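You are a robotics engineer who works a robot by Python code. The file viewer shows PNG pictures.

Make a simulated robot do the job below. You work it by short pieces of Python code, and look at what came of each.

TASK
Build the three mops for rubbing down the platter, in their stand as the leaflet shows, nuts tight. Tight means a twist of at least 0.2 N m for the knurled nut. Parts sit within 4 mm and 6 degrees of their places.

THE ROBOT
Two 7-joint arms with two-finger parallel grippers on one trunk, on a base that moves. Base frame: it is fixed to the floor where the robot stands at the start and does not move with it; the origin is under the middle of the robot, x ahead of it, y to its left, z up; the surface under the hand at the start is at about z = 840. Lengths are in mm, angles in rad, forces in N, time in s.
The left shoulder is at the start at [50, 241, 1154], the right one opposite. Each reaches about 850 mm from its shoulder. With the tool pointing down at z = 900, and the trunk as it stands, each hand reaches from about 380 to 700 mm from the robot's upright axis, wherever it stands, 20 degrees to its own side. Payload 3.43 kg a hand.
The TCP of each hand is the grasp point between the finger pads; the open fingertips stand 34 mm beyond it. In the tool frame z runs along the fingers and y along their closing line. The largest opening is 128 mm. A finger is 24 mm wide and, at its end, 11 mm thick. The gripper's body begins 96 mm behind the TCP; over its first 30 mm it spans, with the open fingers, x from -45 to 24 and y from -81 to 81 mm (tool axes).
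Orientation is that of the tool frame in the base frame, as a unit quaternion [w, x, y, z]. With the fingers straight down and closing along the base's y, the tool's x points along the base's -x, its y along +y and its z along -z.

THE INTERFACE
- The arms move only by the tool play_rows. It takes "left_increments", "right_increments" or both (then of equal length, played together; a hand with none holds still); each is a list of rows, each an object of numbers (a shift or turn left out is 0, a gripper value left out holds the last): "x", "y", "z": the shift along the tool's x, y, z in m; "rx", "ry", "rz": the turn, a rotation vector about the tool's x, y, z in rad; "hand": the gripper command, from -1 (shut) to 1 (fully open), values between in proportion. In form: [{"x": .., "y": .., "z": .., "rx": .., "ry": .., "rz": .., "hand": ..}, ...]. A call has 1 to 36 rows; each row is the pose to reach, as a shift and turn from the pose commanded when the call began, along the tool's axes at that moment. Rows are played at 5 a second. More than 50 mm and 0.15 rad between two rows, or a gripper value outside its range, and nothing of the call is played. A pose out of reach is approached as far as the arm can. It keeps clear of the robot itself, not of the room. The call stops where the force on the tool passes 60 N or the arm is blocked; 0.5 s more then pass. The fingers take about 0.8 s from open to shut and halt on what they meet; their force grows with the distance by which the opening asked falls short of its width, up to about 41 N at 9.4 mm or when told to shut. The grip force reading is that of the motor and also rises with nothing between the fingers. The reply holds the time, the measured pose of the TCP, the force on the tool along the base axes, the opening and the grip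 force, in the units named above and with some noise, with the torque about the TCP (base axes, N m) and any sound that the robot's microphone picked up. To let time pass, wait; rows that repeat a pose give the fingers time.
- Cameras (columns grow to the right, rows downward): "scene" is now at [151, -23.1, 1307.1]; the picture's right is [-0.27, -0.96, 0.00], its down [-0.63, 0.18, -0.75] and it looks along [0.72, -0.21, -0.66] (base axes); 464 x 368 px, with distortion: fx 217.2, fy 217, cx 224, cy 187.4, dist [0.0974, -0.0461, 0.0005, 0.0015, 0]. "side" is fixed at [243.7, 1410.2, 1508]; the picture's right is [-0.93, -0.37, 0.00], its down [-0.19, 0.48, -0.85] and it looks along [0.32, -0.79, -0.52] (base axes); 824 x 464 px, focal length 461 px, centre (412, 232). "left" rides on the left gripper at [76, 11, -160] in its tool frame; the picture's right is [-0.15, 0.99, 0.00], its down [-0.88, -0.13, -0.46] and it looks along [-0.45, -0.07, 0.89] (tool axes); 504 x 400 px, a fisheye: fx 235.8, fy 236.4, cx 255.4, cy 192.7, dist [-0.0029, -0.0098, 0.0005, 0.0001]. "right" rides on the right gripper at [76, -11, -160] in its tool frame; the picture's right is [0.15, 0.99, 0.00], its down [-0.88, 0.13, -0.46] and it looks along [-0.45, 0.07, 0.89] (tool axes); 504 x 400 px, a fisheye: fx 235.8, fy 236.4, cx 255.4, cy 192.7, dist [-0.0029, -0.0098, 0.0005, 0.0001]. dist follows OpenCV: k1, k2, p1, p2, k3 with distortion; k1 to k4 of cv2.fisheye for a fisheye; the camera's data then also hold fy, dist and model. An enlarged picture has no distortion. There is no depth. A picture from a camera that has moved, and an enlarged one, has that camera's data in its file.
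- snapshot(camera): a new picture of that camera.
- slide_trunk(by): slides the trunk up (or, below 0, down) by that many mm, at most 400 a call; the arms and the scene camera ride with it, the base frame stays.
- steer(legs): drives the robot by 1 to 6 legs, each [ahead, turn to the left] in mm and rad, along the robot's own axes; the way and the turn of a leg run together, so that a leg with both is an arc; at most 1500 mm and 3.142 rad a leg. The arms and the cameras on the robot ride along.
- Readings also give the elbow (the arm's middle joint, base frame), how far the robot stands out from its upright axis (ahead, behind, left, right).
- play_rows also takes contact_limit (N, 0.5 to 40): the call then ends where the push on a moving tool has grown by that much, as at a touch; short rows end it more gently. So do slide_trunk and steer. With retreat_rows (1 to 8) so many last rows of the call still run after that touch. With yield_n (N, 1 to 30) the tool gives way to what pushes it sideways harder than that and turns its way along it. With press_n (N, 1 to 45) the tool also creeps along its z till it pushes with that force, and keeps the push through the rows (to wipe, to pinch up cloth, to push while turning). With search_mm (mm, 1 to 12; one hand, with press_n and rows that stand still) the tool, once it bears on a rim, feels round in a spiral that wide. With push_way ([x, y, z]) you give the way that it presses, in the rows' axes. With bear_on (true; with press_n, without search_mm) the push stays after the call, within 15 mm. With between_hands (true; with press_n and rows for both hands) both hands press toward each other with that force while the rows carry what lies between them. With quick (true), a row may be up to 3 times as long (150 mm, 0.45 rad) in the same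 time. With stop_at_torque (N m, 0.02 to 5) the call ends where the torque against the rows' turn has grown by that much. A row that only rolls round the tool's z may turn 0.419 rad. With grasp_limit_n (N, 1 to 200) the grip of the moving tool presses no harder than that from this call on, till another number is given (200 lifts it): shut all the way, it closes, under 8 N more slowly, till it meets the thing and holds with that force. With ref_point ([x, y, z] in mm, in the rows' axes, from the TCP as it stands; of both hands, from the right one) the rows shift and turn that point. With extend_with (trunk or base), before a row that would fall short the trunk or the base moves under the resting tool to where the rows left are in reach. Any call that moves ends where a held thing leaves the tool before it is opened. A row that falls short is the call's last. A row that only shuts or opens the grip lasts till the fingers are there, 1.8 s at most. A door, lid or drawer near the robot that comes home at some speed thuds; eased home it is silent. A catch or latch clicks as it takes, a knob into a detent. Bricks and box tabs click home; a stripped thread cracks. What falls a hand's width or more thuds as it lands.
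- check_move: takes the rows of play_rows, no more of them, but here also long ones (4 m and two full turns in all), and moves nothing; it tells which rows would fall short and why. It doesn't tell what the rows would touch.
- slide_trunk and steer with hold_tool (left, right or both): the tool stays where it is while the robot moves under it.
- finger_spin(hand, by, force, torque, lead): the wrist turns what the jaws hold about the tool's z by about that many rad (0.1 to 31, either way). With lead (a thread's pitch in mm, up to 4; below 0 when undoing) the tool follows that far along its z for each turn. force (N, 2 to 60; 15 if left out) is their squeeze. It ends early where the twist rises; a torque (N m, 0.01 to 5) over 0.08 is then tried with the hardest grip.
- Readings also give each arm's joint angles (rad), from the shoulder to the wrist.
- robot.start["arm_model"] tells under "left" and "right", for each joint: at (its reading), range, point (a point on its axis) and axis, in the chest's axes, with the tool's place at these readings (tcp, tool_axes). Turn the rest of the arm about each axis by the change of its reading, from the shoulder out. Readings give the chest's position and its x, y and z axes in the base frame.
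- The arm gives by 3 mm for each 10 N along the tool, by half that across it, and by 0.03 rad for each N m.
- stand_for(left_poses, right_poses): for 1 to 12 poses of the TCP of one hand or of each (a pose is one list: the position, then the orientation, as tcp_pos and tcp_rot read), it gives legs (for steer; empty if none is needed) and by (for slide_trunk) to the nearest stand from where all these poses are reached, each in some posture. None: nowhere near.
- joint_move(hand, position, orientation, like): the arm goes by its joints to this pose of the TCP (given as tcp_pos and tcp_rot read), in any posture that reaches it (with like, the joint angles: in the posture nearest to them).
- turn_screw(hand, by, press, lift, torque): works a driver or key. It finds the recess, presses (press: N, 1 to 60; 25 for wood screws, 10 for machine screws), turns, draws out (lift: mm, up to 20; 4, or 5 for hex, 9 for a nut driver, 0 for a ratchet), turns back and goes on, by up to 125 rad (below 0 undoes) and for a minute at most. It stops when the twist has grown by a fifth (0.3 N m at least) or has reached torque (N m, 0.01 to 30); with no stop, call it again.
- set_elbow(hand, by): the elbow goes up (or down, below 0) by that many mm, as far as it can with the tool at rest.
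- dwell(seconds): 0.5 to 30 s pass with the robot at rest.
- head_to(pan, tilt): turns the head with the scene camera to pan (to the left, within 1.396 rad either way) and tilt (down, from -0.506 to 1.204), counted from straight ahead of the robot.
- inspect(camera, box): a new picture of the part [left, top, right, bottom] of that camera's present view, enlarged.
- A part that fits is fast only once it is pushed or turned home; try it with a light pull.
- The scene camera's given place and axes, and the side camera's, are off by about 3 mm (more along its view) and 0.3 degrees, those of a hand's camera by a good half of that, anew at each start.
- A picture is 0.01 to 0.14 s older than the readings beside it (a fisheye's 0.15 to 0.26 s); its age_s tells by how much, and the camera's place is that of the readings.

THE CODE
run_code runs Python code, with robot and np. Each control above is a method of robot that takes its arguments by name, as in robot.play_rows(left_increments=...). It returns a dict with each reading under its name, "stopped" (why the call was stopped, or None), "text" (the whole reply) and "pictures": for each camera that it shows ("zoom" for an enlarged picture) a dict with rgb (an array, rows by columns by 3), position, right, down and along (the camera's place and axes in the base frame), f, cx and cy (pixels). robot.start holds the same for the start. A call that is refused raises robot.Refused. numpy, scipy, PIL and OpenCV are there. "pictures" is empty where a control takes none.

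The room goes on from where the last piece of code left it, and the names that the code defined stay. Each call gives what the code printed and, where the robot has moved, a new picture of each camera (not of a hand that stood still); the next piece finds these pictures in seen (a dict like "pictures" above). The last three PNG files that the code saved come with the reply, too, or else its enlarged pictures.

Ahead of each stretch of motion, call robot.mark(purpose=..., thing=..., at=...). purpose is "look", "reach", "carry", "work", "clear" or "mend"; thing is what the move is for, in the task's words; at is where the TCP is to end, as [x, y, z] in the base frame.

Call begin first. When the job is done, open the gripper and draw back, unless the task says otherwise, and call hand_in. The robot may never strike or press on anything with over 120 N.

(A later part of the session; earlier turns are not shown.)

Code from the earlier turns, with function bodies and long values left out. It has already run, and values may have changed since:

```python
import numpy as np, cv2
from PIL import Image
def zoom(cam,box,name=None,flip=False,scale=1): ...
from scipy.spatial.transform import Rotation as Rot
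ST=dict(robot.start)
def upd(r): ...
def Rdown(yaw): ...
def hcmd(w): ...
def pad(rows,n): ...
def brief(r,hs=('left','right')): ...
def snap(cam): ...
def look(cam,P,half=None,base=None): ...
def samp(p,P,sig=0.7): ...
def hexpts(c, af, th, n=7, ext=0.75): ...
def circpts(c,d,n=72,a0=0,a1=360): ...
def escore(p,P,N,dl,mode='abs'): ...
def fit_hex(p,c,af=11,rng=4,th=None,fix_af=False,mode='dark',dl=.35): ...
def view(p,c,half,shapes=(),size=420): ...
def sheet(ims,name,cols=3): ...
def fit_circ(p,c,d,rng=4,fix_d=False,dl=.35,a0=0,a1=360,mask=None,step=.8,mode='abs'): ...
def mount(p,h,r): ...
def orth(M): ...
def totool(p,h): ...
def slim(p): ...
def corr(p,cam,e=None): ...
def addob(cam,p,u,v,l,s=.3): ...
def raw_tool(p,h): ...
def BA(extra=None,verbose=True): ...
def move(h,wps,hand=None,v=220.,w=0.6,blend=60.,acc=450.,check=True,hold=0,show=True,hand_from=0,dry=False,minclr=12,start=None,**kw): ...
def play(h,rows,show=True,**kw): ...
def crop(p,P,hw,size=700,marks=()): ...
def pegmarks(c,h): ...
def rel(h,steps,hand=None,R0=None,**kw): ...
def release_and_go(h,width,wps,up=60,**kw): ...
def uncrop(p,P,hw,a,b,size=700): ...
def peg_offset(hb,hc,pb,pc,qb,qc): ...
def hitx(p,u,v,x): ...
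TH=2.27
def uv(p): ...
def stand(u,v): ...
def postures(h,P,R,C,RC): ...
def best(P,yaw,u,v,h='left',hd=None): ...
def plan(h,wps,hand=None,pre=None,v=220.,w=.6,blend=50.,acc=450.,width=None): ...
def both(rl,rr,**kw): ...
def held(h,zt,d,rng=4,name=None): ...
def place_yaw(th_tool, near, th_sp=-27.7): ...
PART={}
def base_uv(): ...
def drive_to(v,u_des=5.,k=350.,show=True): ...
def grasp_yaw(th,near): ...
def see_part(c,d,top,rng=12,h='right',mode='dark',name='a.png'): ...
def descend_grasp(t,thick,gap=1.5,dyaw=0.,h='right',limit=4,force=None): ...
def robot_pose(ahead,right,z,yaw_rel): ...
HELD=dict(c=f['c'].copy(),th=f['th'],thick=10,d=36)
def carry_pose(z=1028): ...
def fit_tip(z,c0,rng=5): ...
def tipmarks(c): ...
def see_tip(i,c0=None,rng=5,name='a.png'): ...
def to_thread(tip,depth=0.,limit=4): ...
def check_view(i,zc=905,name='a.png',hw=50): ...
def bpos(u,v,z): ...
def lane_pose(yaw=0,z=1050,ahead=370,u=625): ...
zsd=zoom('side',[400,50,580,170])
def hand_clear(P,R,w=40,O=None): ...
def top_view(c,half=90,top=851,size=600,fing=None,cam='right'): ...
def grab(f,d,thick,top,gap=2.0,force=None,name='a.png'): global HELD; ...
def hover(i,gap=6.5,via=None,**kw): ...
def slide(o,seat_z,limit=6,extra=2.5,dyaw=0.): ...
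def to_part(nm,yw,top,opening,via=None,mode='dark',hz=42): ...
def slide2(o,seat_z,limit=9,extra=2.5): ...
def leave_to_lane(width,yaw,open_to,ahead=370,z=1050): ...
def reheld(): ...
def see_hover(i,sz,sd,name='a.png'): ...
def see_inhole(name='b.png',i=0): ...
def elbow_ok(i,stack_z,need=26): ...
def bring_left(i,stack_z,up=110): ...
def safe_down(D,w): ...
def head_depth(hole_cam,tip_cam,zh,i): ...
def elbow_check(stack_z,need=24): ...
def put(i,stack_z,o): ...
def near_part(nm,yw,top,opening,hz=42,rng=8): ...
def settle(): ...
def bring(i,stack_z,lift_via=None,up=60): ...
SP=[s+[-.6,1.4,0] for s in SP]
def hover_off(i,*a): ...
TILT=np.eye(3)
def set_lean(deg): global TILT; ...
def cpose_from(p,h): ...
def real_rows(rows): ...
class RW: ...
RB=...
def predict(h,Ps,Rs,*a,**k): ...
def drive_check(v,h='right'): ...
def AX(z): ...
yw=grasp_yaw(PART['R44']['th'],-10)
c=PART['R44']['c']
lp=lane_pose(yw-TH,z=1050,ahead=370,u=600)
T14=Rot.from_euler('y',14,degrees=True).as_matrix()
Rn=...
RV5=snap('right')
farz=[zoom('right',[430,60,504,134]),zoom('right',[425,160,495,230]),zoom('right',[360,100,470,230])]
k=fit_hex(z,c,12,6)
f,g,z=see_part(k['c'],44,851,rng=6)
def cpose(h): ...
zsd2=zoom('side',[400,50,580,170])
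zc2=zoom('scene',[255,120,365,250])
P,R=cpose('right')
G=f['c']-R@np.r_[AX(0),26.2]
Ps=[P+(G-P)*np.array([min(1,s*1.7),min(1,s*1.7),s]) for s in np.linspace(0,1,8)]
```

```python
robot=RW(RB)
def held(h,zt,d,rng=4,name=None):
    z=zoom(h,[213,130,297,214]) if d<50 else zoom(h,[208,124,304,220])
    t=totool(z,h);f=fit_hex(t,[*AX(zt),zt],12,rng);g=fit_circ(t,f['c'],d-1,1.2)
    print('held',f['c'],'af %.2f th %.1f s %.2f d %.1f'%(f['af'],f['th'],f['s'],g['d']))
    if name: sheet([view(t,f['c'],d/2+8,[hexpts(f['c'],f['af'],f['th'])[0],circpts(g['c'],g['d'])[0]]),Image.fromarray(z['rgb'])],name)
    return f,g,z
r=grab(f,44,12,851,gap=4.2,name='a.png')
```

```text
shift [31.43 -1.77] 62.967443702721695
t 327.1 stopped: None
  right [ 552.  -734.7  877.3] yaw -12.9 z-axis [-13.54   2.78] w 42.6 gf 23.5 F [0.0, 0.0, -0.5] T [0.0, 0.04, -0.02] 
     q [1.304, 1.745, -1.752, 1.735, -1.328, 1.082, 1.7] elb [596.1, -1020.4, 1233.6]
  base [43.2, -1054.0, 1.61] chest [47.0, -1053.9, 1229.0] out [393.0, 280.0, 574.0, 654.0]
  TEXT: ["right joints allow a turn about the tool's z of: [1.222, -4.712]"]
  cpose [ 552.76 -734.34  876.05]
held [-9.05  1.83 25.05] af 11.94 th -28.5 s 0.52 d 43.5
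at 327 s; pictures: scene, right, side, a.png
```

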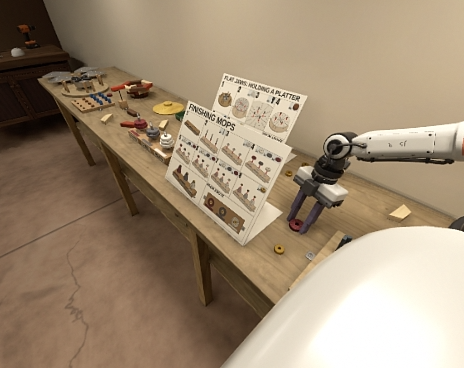

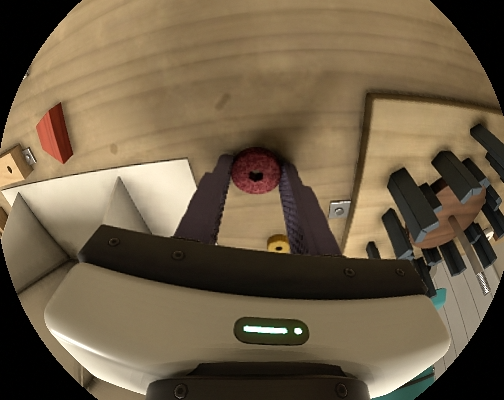

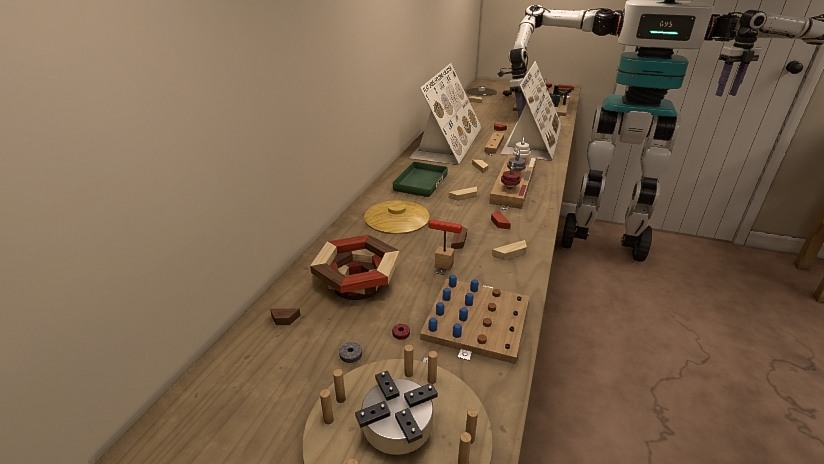

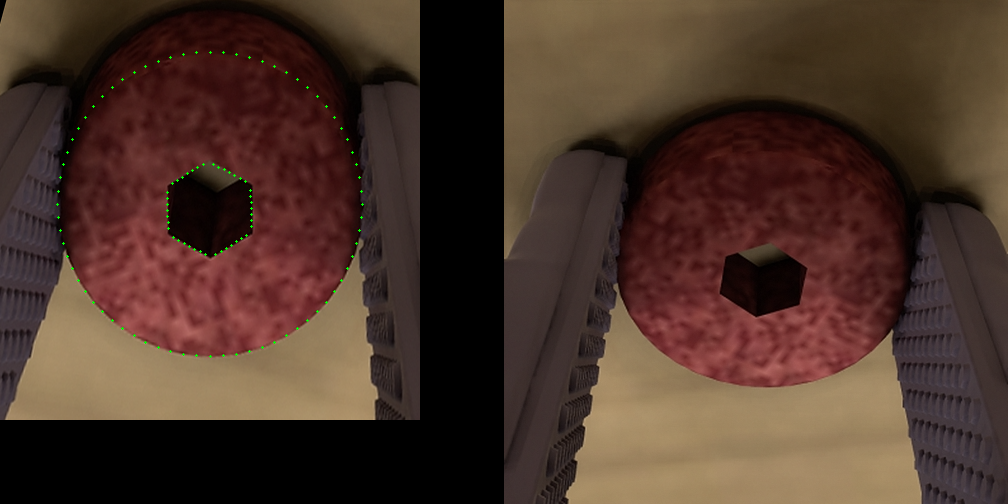

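```python
robot=RW(RB)
robot.mark(purpose='carry',thing='red felt disc, third',at=[446,108,959])
P,R=cpose('right');yp=place_yaw(HELD['th'],62)
move('right',[(P+[14,-4,45],R),(P+[62,-8,125],Rdown(10)),lane_pose(yp-TH,ahead=370,u=600)],blend=[20,40],w=.72,show=False)
vs=uv(SP[0])[1]-450
if drive_check(vs)<35: raise RuntimeError('drive clearance')
drive_to(vs,u_des=8)
hover(0,via=[(SP[0]+[90,-8,78],Rdown(yp))],show=False);print(cpose('right'),ST['right_joint angles'],ST['right_gripper_width'])
elbow_check(921.5);settle()
o=hover_off(0);print(o)
```

```text
drive clearance hand 52 arm 71
drive [[685.681, 0.0]] stopped None t 333.5 -> uv,err (array([   9.32, -383.37]), np.float64(-0.6082236167408763))
(array([ 443.4 ,  105.26, 1009.78]), array([[ 0.45,  0.89, -0.  ],
       [ 0.89, -0.45,  0.  ],
       [ 0.  , -0.  , -1.  ]])) [1.482, 1.023, -1.398, 1.213, -1.492, 1.831, 0.698] 42.6
held moved [ 0.19 -0.03] th -30.0 s 0.69
gap 10.3 {'rim': array([0.76, 2.32])}
[  0.76   2.32 -86.3 ]
at 336 s; pictures: scene, right, left, side, c.png
```

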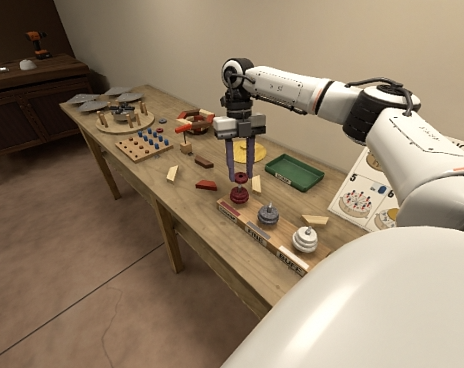

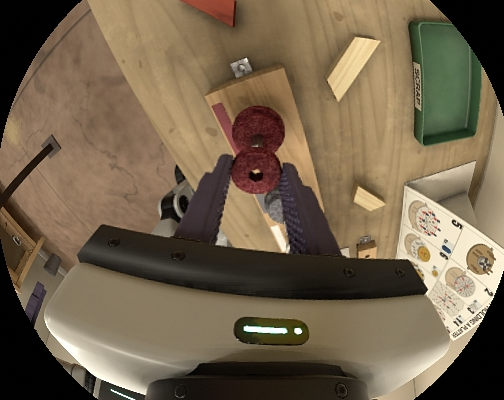

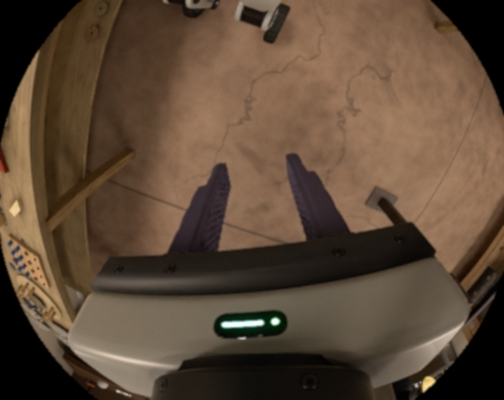

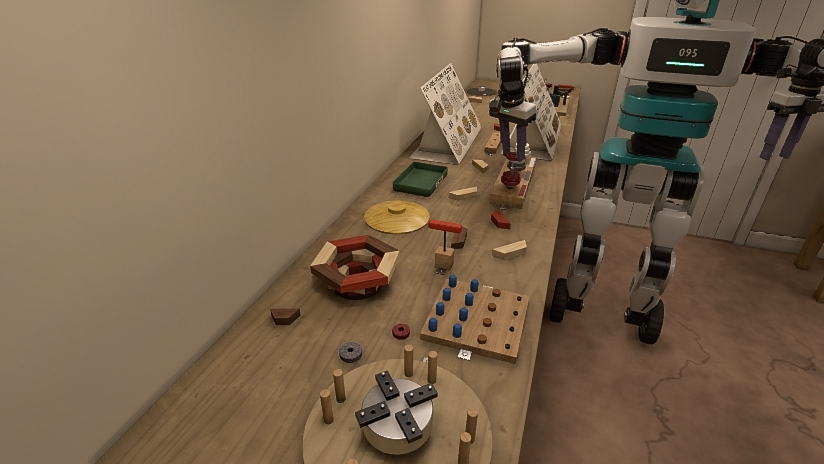

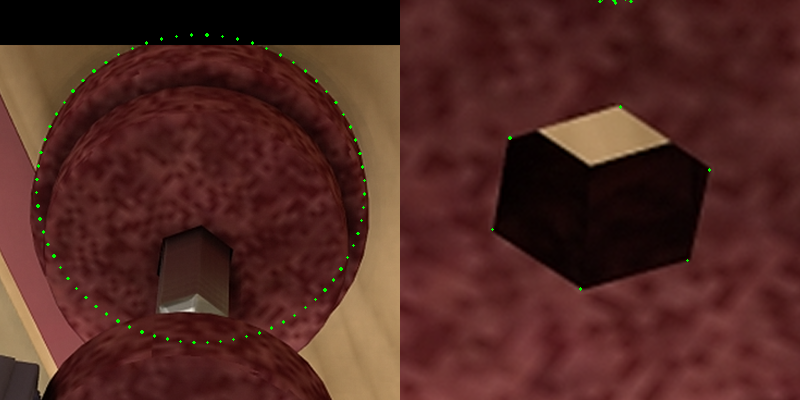

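```python
robot=RW(RB)
P,R=cpose('right');hole=P+R@HELD['c'];z=zoom('right',[215,92,299,176]);xd=R[:,0]
k=fit_circ(z,[hole[0],hole[1],898.5],59.8,5,fix_d=True,mask=lambda N:N@xd>.3);o=k['c']-hole;print(o,k['s'])
crop(z,k['c'],38,500,[circpts(k['c'],59.8)[0],hexpts(np.r_[k['c'][:2],921.5],11,-27.7,2,1)[0],hexpts(np.r_[k['c'][:2],944.5],11,-27.7,2,1)[0]]).save('c.png')
if np.linalg.norm(o[:2]-[.76,2.32])<1: r=put(0,921.5,o)
```

```text
[  0.8    2.29 -86.3 ] 0.4533439874649048
clr 84 stopped True F [-1.1, 0.4, 0.0] above seat by 23.2 chest z 1232.3
held moved [-0.17  0.06] th -27.9 s 0.59
in hole: offset [-0.21  1.06  5.84] tool [ 0.87 -0.68 -5.84] s 1.29
['the right tool went since the first touch: [-1.2, -1.2, -0.1]'] None t 357.2 above 0.7
at 357 s; pictures: scene, right, side, c.png, a.png
```

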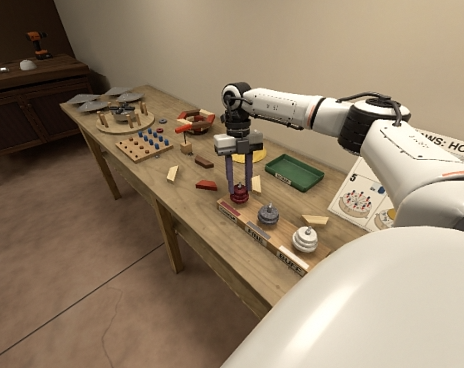

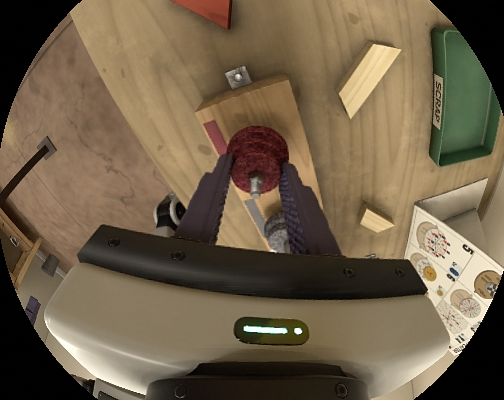

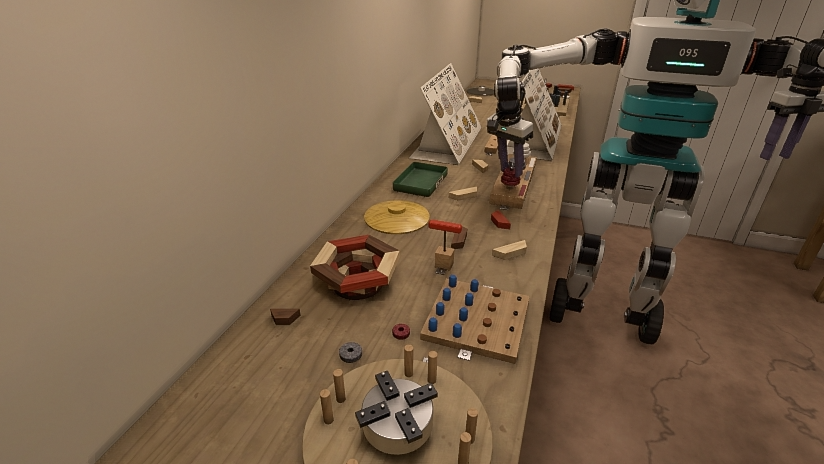

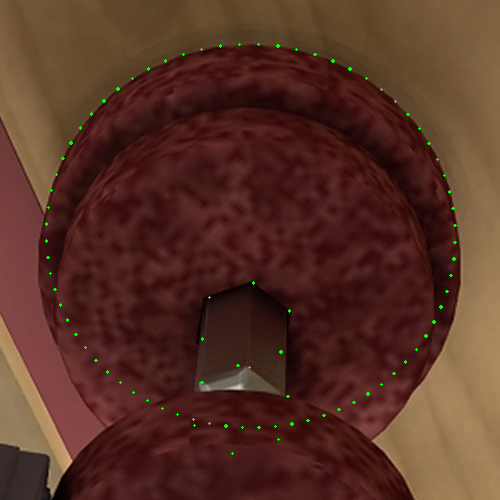

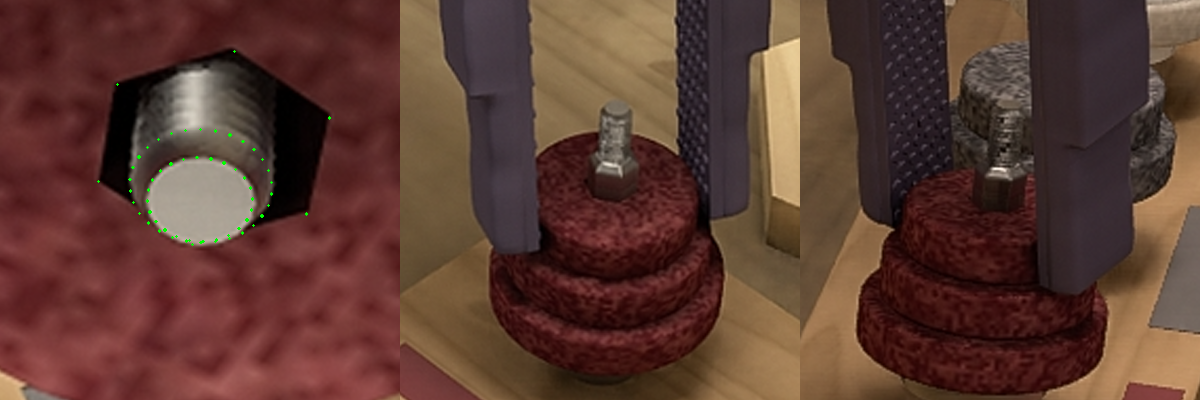

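```python
set_lean(0)
import inspect as _i
def put(i,stack_z,o):
    seat=stack_z+HELD['c'][2]+HELD['thick'];P,R=cpose('right');D=P[2]-seat+2.5
    hc,ac,mg,q=predict('right',[P-[0,0,k] for k in np.linspace(0,D,6)],[R]*6,HELD['d'],verbose=False)
    if min(hc,ac)<14: raise RuntimeError('clearance %.0f %.0f'%(hc,ac))
    ks=[1.5,4,8,13]+list(np.linspace(13,D,max(2,int(np.ceil((D-13)/8))+1))[1:])
    r=rel('right',[(o[0],o[1],-k) for k in ks],contact_limit=9,show=False)
    ab=cpose('right')[0][2]-seat;print('clr %.0f'%min(hc,ac),'stopped',bool(r['stopped']),'F',r['right_ft_force'],'above seat by %.1f'%ab,'chest z',r['chest position'][2])
    ims=[]
    if ab>4.5:
        o2,s,im=see_inhole(None,i);ims.append(im)
        if s<.6 or np.linalg.norm(o2[:2])>2.8 or o2[2]<1: im.save('b.png');raise RuntimeError('look at the hole')
        r=upd(robot.play_rows(right_increments=[{},{}],press_n=8,search_mm=2.));ab=cpose('right')[0][2]-seat
        print([l for l in r['text'].split('\n') if 'first touch' in l],r['stopped'],'t',r['time_s'],'above %.1f'%ab)
    r['above']=ab
    c=np.array([444.1+4.58*i,96.6-114.9*i,stack_z+8]);a=look('scene',c,half=70);b=look('side',c)
    sheet(ims+[crop(a,c,50,400),crop(b,c,50,400)],'a.png',4)
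    return r
robot.mark(purpose='clear',thing='red felt disc, third',at=[560,60,1040])
yw=grasp_yaw(PART['G44']['th'],125)
r=release_and_go('right',60,[lane_pose(yw-TH,z=1035,ahead=420,u=600)],up=60,show=False,w=.7)
check_view(0,zc=930,name='b.png')
if drive_check(430)>40:
    robot.mark(purpose='reach',thing='grey felt disc, third',at=[590,863,877])
    drive_to(430,u_des=8)
    PART['G44']['c']=np.array([589.5,862,851])
    f=near_part('G44',yw,851,60)
```

```text
pred: rows 13 hand clr 186 arm clr 68 margin 0.15 [ 1.49  1.38 -1.34  1.28 -1.63  1.71 -0.75] [ 562. -242. 1232.]
  cpose [ 607.81   52.3  1033.46] yaw 127.68 tilt [ 0.2  -0.39]
drive clearance hand 184 arm 65
drive [[815.096, 0.019]] stopped None t 366.1 -> uv,err (array([  5.47, 430.82]), np.float64(1.1122732632897327))
[1.215, 1.431, -1.407, 1.236, -1.555, 1.379, -0.822]
part {'c': array([587.73, 865.51, 851.  ]), 'af': np.float64(11.738416603438282), 'th': np.float64(-21.399327063682225), 's': np.float64(0.5687215924263)} {'c': array([587.47, 865.68, 851.  ]), 'd': np.float64(42.64302608389876), 's': np.float64(0.2756207287311554)} 
 tool [ 2.77  2.24 68.91]
down clearance 182 211 margin 0.63
at 368 s; pictures: scene, right, left, side, b.png, a.png
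```

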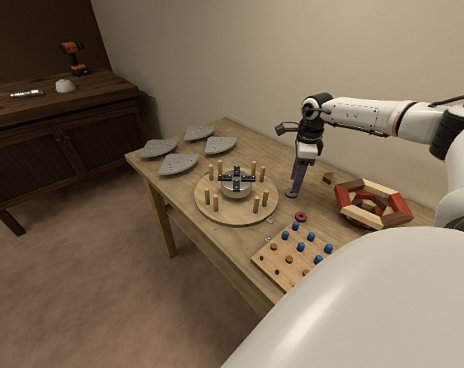

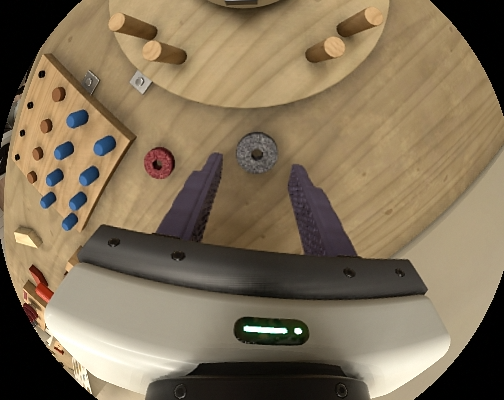

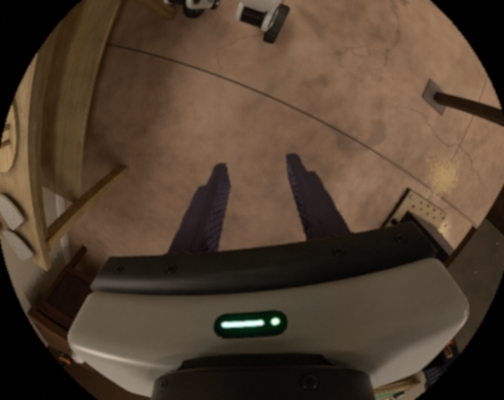

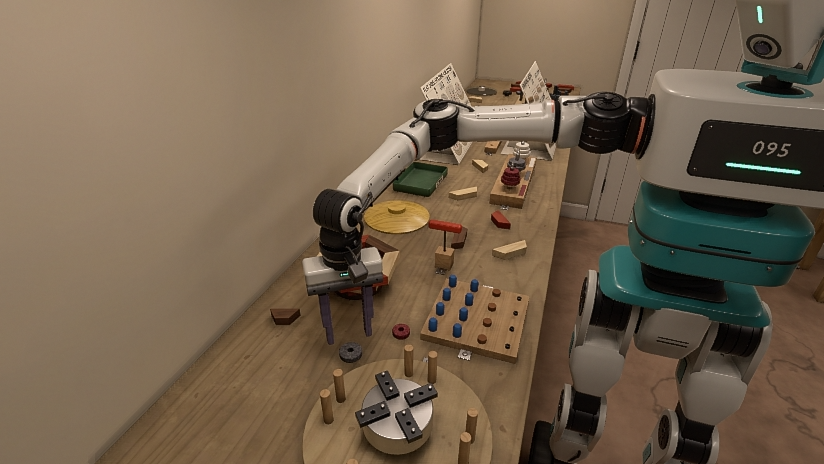

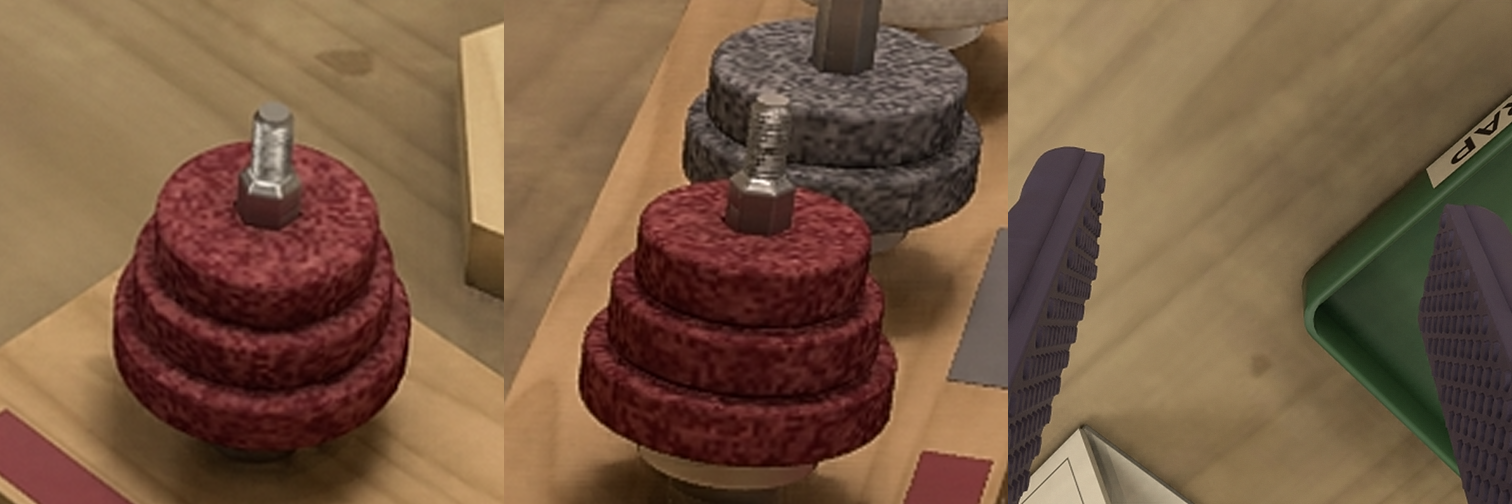

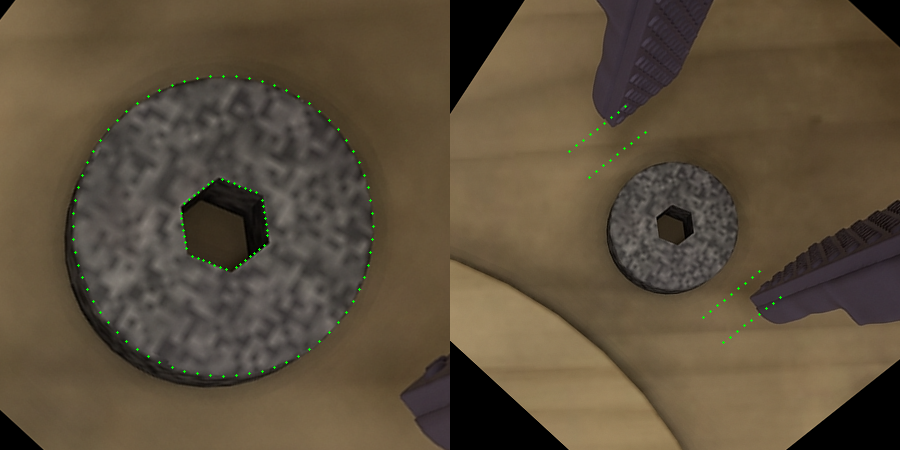

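```python
import inspect
print(f)
print(cpose('right'))
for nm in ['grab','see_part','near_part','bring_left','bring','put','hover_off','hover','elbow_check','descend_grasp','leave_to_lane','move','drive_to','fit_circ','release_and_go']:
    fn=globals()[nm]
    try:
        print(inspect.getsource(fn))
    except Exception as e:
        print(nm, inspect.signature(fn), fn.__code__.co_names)
print(PART)
```

```text
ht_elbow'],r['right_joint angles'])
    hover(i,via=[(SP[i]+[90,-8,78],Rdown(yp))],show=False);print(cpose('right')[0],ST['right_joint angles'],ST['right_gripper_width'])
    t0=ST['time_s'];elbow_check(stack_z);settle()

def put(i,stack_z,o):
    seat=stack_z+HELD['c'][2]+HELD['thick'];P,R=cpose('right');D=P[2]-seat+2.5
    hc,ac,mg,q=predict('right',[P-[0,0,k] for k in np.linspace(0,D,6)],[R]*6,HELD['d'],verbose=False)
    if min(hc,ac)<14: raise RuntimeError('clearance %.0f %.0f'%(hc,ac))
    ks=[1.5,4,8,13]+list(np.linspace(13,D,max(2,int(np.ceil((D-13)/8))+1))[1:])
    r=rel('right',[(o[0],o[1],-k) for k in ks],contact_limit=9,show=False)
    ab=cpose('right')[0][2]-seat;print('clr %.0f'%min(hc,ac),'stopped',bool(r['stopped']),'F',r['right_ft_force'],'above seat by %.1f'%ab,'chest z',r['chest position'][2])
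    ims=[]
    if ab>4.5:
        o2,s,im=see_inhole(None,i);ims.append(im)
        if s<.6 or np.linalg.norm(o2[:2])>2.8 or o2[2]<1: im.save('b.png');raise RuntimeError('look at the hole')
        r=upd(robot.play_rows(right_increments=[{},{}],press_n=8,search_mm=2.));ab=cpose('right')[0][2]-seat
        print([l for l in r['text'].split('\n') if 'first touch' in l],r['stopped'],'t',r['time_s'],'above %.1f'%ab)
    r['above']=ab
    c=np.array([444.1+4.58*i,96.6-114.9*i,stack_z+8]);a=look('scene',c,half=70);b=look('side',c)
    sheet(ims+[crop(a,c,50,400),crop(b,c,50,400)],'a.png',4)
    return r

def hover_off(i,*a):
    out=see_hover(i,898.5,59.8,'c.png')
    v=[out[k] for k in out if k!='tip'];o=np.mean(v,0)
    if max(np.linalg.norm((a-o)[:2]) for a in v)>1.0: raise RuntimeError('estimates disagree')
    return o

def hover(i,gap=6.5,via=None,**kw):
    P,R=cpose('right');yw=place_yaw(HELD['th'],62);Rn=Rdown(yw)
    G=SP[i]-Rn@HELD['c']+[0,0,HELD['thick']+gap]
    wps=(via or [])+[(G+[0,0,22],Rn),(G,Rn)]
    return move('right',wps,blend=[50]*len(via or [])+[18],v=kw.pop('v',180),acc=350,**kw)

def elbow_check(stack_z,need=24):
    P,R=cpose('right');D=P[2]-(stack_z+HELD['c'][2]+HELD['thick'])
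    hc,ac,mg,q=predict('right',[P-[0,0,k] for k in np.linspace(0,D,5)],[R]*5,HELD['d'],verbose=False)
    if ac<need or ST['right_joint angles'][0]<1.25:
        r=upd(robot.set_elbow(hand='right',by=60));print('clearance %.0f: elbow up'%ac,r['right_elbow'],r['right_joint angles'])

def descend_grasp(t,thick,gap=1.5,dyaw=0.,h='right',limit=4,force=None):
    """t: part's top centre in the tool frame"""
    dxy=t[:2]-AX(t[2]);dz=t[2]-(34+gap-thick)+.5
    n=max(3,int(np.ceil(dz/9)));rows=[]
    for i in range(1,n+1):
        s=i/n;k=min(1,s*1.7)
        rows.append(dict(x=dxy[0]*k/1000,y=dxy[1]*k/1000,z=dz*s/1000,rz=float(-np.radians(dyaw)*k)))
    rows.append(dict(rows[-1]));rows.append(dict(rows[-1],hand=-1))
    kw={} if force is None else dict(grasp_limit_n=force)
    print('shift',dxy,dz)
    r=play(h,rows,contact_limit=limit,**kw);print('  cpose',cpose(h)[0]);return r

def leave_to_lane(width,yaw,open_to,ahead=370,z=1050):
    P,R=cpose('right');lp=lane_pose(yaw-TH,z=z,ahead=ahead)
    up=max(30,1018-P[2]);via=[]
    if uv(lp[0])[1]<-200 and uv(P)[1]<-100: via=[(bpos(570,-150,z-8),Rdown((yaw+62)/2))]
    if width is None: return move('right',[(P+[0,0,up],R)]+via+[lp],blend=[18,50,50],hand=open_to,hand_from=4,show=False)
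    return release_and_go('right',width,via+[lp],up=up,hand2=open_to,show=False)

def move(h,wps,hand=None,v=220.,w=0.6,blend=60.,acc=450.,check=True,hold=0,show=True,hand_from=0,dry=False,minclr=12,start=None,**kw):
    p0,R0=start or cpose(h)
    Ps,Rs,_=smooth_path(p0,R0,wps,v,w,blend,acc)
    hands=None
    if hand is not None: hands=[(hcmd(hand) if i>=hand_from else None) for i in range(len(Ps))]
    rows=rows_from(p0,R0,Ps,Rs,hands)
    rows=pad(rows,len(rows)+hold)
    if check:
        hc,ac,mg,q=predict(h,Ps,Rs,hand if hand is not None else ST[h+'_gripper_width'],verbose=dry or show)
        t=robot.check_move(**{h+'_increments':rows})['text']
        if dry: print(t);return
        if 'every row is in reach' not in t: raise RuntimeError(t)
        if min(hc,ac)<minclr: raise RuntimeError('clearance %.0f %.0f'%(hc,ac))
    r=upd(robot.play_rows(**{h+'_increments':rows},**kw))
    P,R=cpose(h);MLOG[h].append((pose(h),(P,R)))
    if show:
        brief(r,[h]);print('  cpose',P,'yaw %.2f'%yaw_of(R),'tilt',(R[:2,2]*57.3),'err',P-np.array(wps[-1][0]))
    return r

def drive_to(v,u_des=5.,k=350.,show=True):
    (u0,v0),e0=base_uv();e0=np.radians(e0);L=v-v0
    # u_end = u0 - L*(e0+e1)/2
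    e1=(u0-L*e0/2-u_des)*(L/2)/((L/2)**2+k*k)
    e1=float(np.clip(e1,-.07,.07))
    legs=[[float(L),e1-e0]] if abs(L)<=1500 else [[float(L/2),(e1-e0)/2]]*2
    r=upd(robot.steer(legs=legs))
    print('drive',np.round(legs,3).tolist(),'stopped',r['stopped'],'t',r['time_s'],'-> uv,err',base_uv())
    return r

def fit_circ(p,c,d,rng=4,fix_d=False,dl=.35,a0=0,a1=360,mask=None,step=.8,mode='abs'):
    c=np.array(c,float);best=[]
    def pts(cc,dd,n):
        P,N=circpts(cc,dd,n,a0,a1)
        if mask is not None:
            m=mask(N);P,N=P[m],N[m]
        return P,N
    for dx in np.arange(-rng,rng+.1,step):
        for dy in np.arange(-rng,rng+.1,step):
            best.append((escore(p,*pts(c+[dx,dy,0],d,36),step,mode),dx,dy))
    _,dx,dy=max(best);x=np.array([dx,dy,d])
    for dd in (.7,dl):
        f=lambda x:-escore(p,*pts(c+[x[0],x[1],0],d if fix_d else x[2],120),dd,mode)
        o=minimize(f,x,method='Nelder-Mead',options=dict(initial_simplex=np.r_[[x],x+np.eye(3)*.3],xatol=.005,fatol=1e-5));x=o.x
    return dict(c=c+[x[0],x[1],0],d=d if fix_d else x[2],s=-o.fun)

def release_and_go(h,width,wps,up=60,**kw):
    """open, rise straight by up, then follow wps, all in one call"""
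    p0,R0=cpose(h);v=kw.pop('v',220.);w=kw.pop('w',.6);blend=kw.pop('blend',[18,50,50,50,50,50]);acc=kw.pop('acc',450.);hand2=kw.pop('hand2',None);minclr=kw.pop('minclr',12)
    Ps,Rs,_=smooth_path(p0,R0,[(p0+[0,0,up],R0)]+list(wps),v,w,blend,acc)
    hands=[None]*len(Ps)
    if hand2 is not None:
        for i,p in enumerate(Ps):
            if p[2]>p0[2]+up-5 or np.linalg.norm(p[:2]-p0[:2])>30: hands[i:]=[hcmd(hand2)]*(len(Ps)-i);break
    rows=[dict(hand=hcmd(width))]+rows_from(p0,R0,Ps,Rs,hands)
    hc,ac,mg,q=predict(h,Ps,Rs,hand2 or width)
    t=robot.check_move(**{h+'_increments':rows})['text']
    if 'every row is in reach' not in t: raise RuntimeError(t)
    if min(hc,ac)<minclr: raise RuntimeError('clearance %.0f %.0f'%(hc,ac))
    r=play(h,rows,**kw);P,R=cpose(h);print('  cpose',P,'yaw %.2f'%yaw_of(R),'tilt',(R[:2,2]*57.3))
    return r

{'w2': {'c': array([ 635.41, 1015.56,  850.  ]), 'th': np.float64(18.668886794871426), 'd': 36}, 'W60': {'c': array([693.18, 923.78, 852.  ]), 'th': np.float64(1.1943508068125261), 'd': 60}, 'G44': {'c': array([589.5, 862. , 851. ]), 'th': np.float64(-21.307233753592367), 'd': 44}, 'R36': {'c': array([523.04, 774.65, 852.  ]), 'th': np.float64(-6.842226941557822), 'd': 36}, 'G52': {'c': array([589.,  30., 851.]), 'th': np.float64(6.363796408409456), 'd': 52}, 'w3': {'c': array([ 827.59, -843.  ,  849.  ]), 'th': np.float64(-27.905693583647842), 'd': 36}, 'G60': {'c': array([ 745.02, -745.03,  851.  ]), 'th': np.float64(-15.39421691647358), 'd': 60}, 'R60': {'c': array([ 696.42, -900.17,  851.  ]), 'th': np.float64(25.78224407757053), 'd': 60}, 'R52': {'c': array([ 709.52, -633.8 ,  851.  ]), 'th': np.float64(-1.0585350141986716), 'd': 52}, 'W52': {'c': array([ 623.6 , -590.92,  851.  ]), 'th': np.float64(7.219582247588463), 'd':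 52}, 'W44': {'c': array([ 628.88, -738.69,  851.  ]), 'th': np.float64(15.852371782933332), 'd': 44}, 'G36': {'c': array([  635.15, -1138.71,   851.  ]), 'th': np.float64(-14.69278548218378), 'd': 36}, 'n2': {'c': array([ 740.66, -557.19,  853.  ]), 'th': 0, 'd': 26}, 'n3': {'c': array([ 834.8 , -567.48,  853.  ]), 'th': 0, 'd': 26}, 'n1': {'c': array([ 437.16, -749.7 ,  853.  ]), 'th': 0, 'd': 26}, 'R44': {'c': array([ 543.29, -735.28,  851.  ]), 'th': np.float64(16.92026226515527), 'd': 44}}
at 368 s; pictures: none, as the robot has not moved
```

```python
print(f)
print(cpose('right'))
```

```text
{'c': array([587.73, 865.51, 851.  ]), 'af': np.float64(11.738416603438282), 'th': np.float64(-21.399327063682225), 's': np.float64(0.5687215924263)}
(array([587.93, 862.2 , 919.93]), array([[-0.63,  0.78, -0.  ],
       [ 0.78,  0.63, -0.  ],
       [-0.  , -0.  , -1.  ]]))
at 368 s; pictures: none, as the robot has not moved
```

```python
robot.mark(purpose='reach',thing='grey 44 mm felt disc',at=[588,864,876])
settle()
f,g,z=see_part(f['c'],44,851,rng=5,name=None)
grab(f,44,12,851,gap=3,name='b.png');print(HELD)
robot.mark(purpose='carry',thing='grey 44 mm felt disc onto the FINE spindle',at=[446,-16,958])
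bring_left(1,921.5)
elbow_check(921.5);settle()
o=hover_off(1);print(o)
```

```text
part {'c': array([589.22, 864.18, 851.  ]), 'af': np.float64(12.092679427660487), 'th': np.float64(-21.645109015596347), 's': np.float64(0.5470035076141357)} {'c': array([588.66, 864.65, 851.  ]), 'd': np.float64(43.17627277837413), 's': np.float64(0.27820447087287903)} 
 tool [ 0.62  2.38 69.21]
shift [1.52 0.48] 44.712244356188904
t 372.0 stopped: None
  right [587.3 862.8 876. ] yaw 129.1 z-axis [ 0.   -0.26] w 42.5 gf 25.6 F [0.5, -0.4, 0.4] T [-0.03, -0.01, 0.0] 
     q [1.129, 1.386, -1.438, 1.182, -1.529, 1.264, -0.836] elb [521.0, 584.1, 1199.9]
  base [-9.7, 433.3, 1.63] chest [-11.0, 431.9, 1232.2] out [474.0, 280.0, 574.0, 690.0]
  TEXT: ["right joints allow a turn about the tool's z of: [3.84, -2.094]"]
  cpose [586.17 863.85 875.05]
held [-0.67  1.87 24.05] af 12.04 th -28.2 s 0.42 d 43.4
{'c': array([-0.67,  1.87, 24.05]), 'th': np.float64(-28.162366554363008), 'thick': 12, 'd': 44, 'af': np.float64(12.04040656364771)}
drive clearance hand 193 arm 60
drive [[-955.65, -0.03]] stopped None t 379.9 -> uv,err (array([  14.97, -536.31]), np.float64(0.10854945690997964))
clearance ahead 36
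[ 444.16  -15.21 1007.42] [1.422, 1.072, -1.316, 1.41, -1.663, 1.684, 0.817] 42.5
held moved [ 0.11 -0.06] th -29.0 s 0.39
tip score 0.25 n 22
gap 9.0 {'rim': array([ 0.39, -0.93]), 'nb0': array([ 0.76, -0.83]), 'tip': array([ 0.54, -0.93])}
[  0.57  -0.88 -52.97]
at 382 s; pictures: scene, right, left, side, b.png, c.png
```

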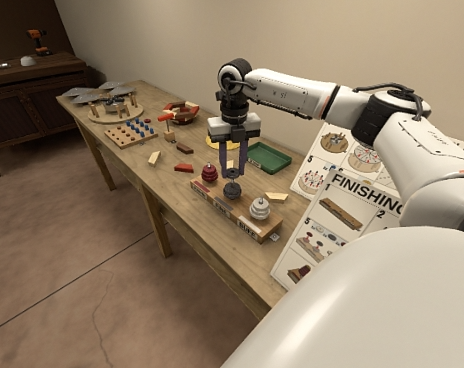

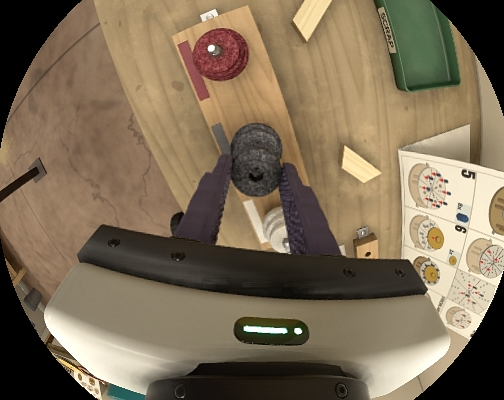

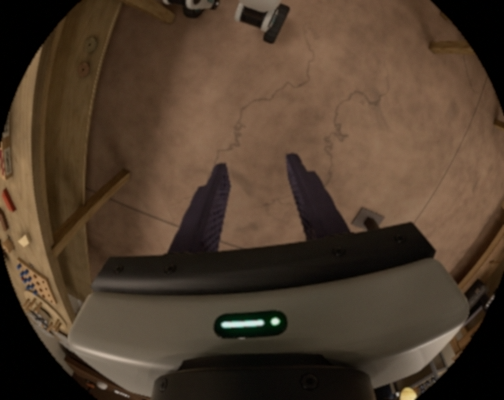

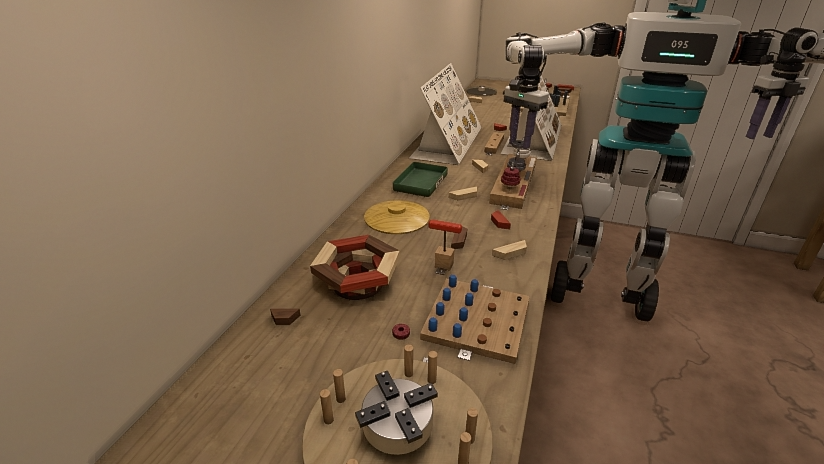

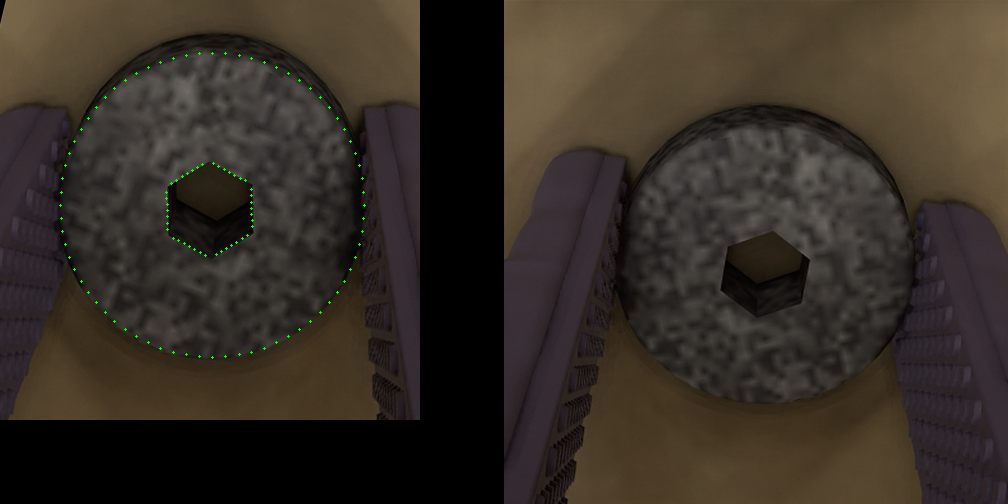

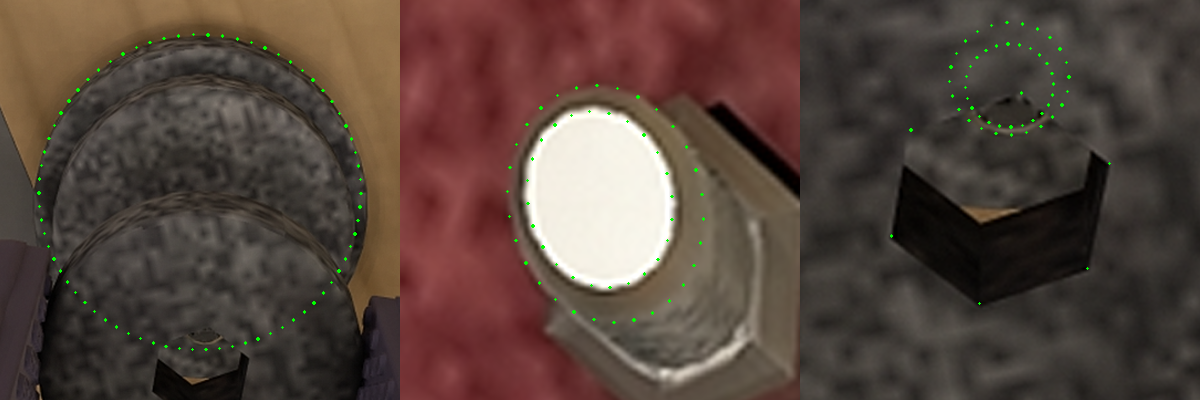

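```python
r=put(1,921.5,o)
```

```text
clr 35 stopped False F [-0.6, -0.5, 6.6] above seat by 1.5 chest z 1231.9
at 385 s; pictures: scene, right, side, a.png
```

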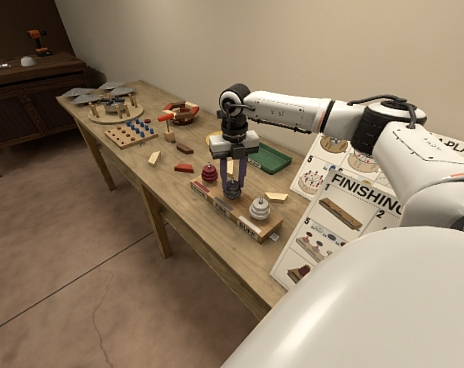

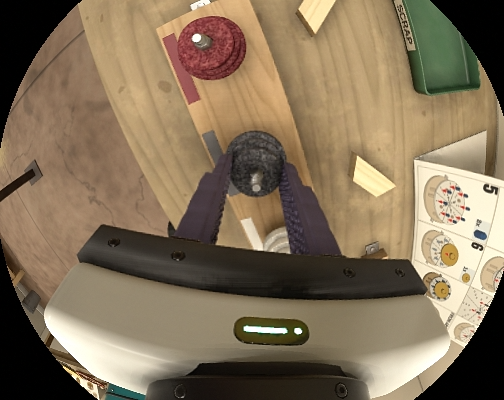

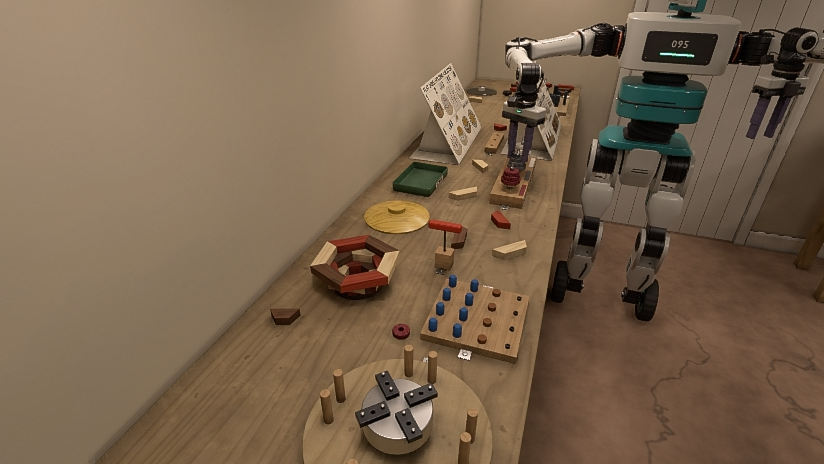

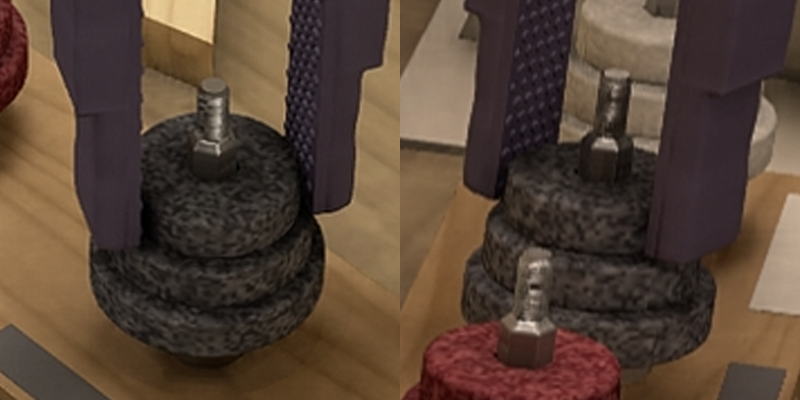

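```python
c=PART['R36']['c']
z=look('side',c,half=90)
a=top_view(c,half=90,top=851,size=600,fing=[(83.2,52),(143.2,52)],cam='side')
sheet([a,Image.fromarray(z['rgb'])],'a.png')
print(uv(c))
```

```text
[553.31 753.32]
at 385 s; pictures: a.png
```

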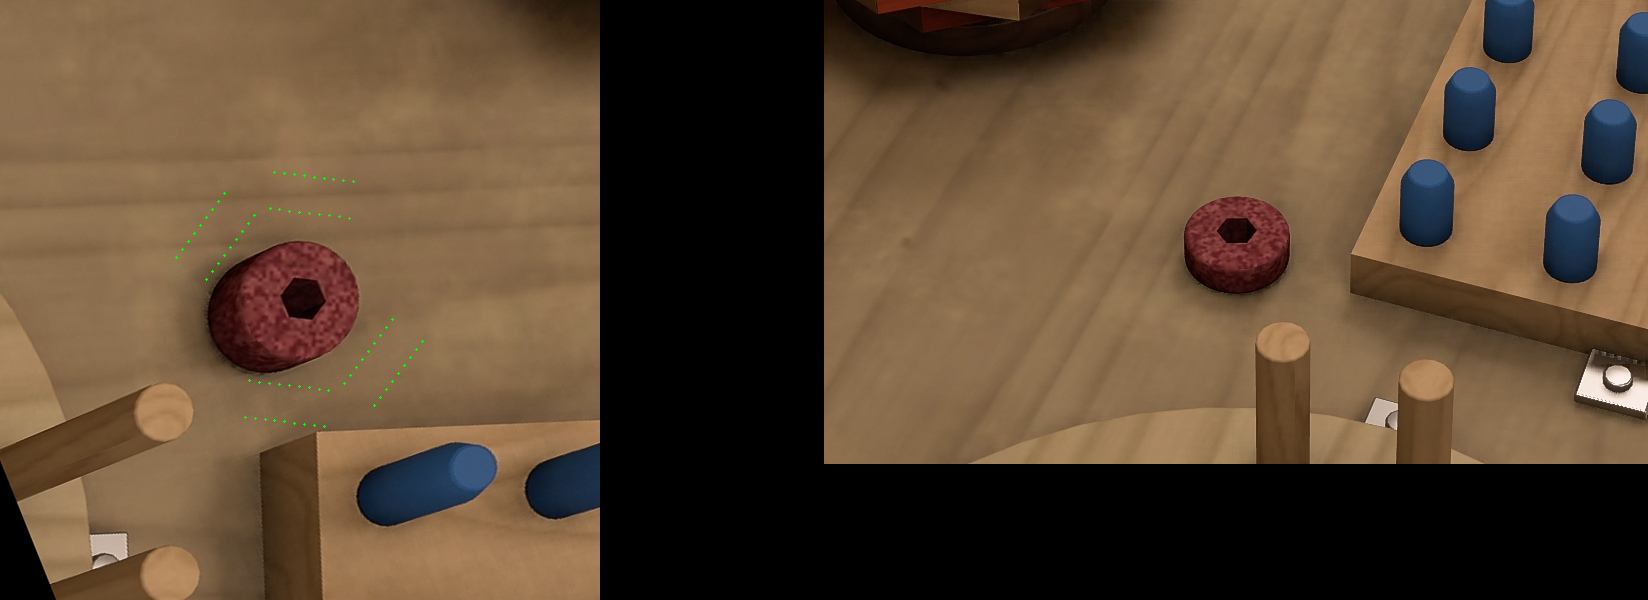

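```python
robot.mark(purpose='clear',thing='grey 44 mm felt disc',at=[446,-16,1040])
yw=23.2
release_and_go('right',58,[robot_pose(460,460,1040,40-TH)],up=62,hand2=52,show=False)
robot.mark(purpose='reach',thing='red 36 mm felt disc',at=[523,775,876])
if drive_check(300)<35: raise RuntimeError('drive')
drive_to(300,u_des=8)
f=near_part('R36',yw,851,52)
```

```text
pred: rows 8 hand clr 133 arm clr 38 margin 0.26 [ 1.44  1.23 -1.27  1.54 -1.62  1.75  1.21] [ 557. -342. 1223.]
  cpose [ 478.65  -56.96 1035.43] yaw 40.40 tilt [ 0.32 -0.4 ]
drive clearance hand 133 arm 58
drive [[835.878, 0.009]] stopped None t 393.0 -> uv,err (array([ 20.32, 303.13]), np.float64(-0.7687437474987218))
[1.199, 1.255, -1.314, 1.34, -1.66, 1.45, 1.271]
part {'c': array([518.99, 776.78, 851.  ]), 'af': np.float64(11.884924847271275), 'th': np.float64(-6.453027833894684), 's': np.float64(0.4455195367336273)} {'c': array([519.33, 777.03, 851.  ]), 'd': np.float64(35.28652084145155), 's': np.float64(0.2955631911754608)} 
 tool [-3.96 -2.4  68.12]
down clearance 228 277 margin 0.56
at 395 s; pictures: scene, right, left, side, a.png
```

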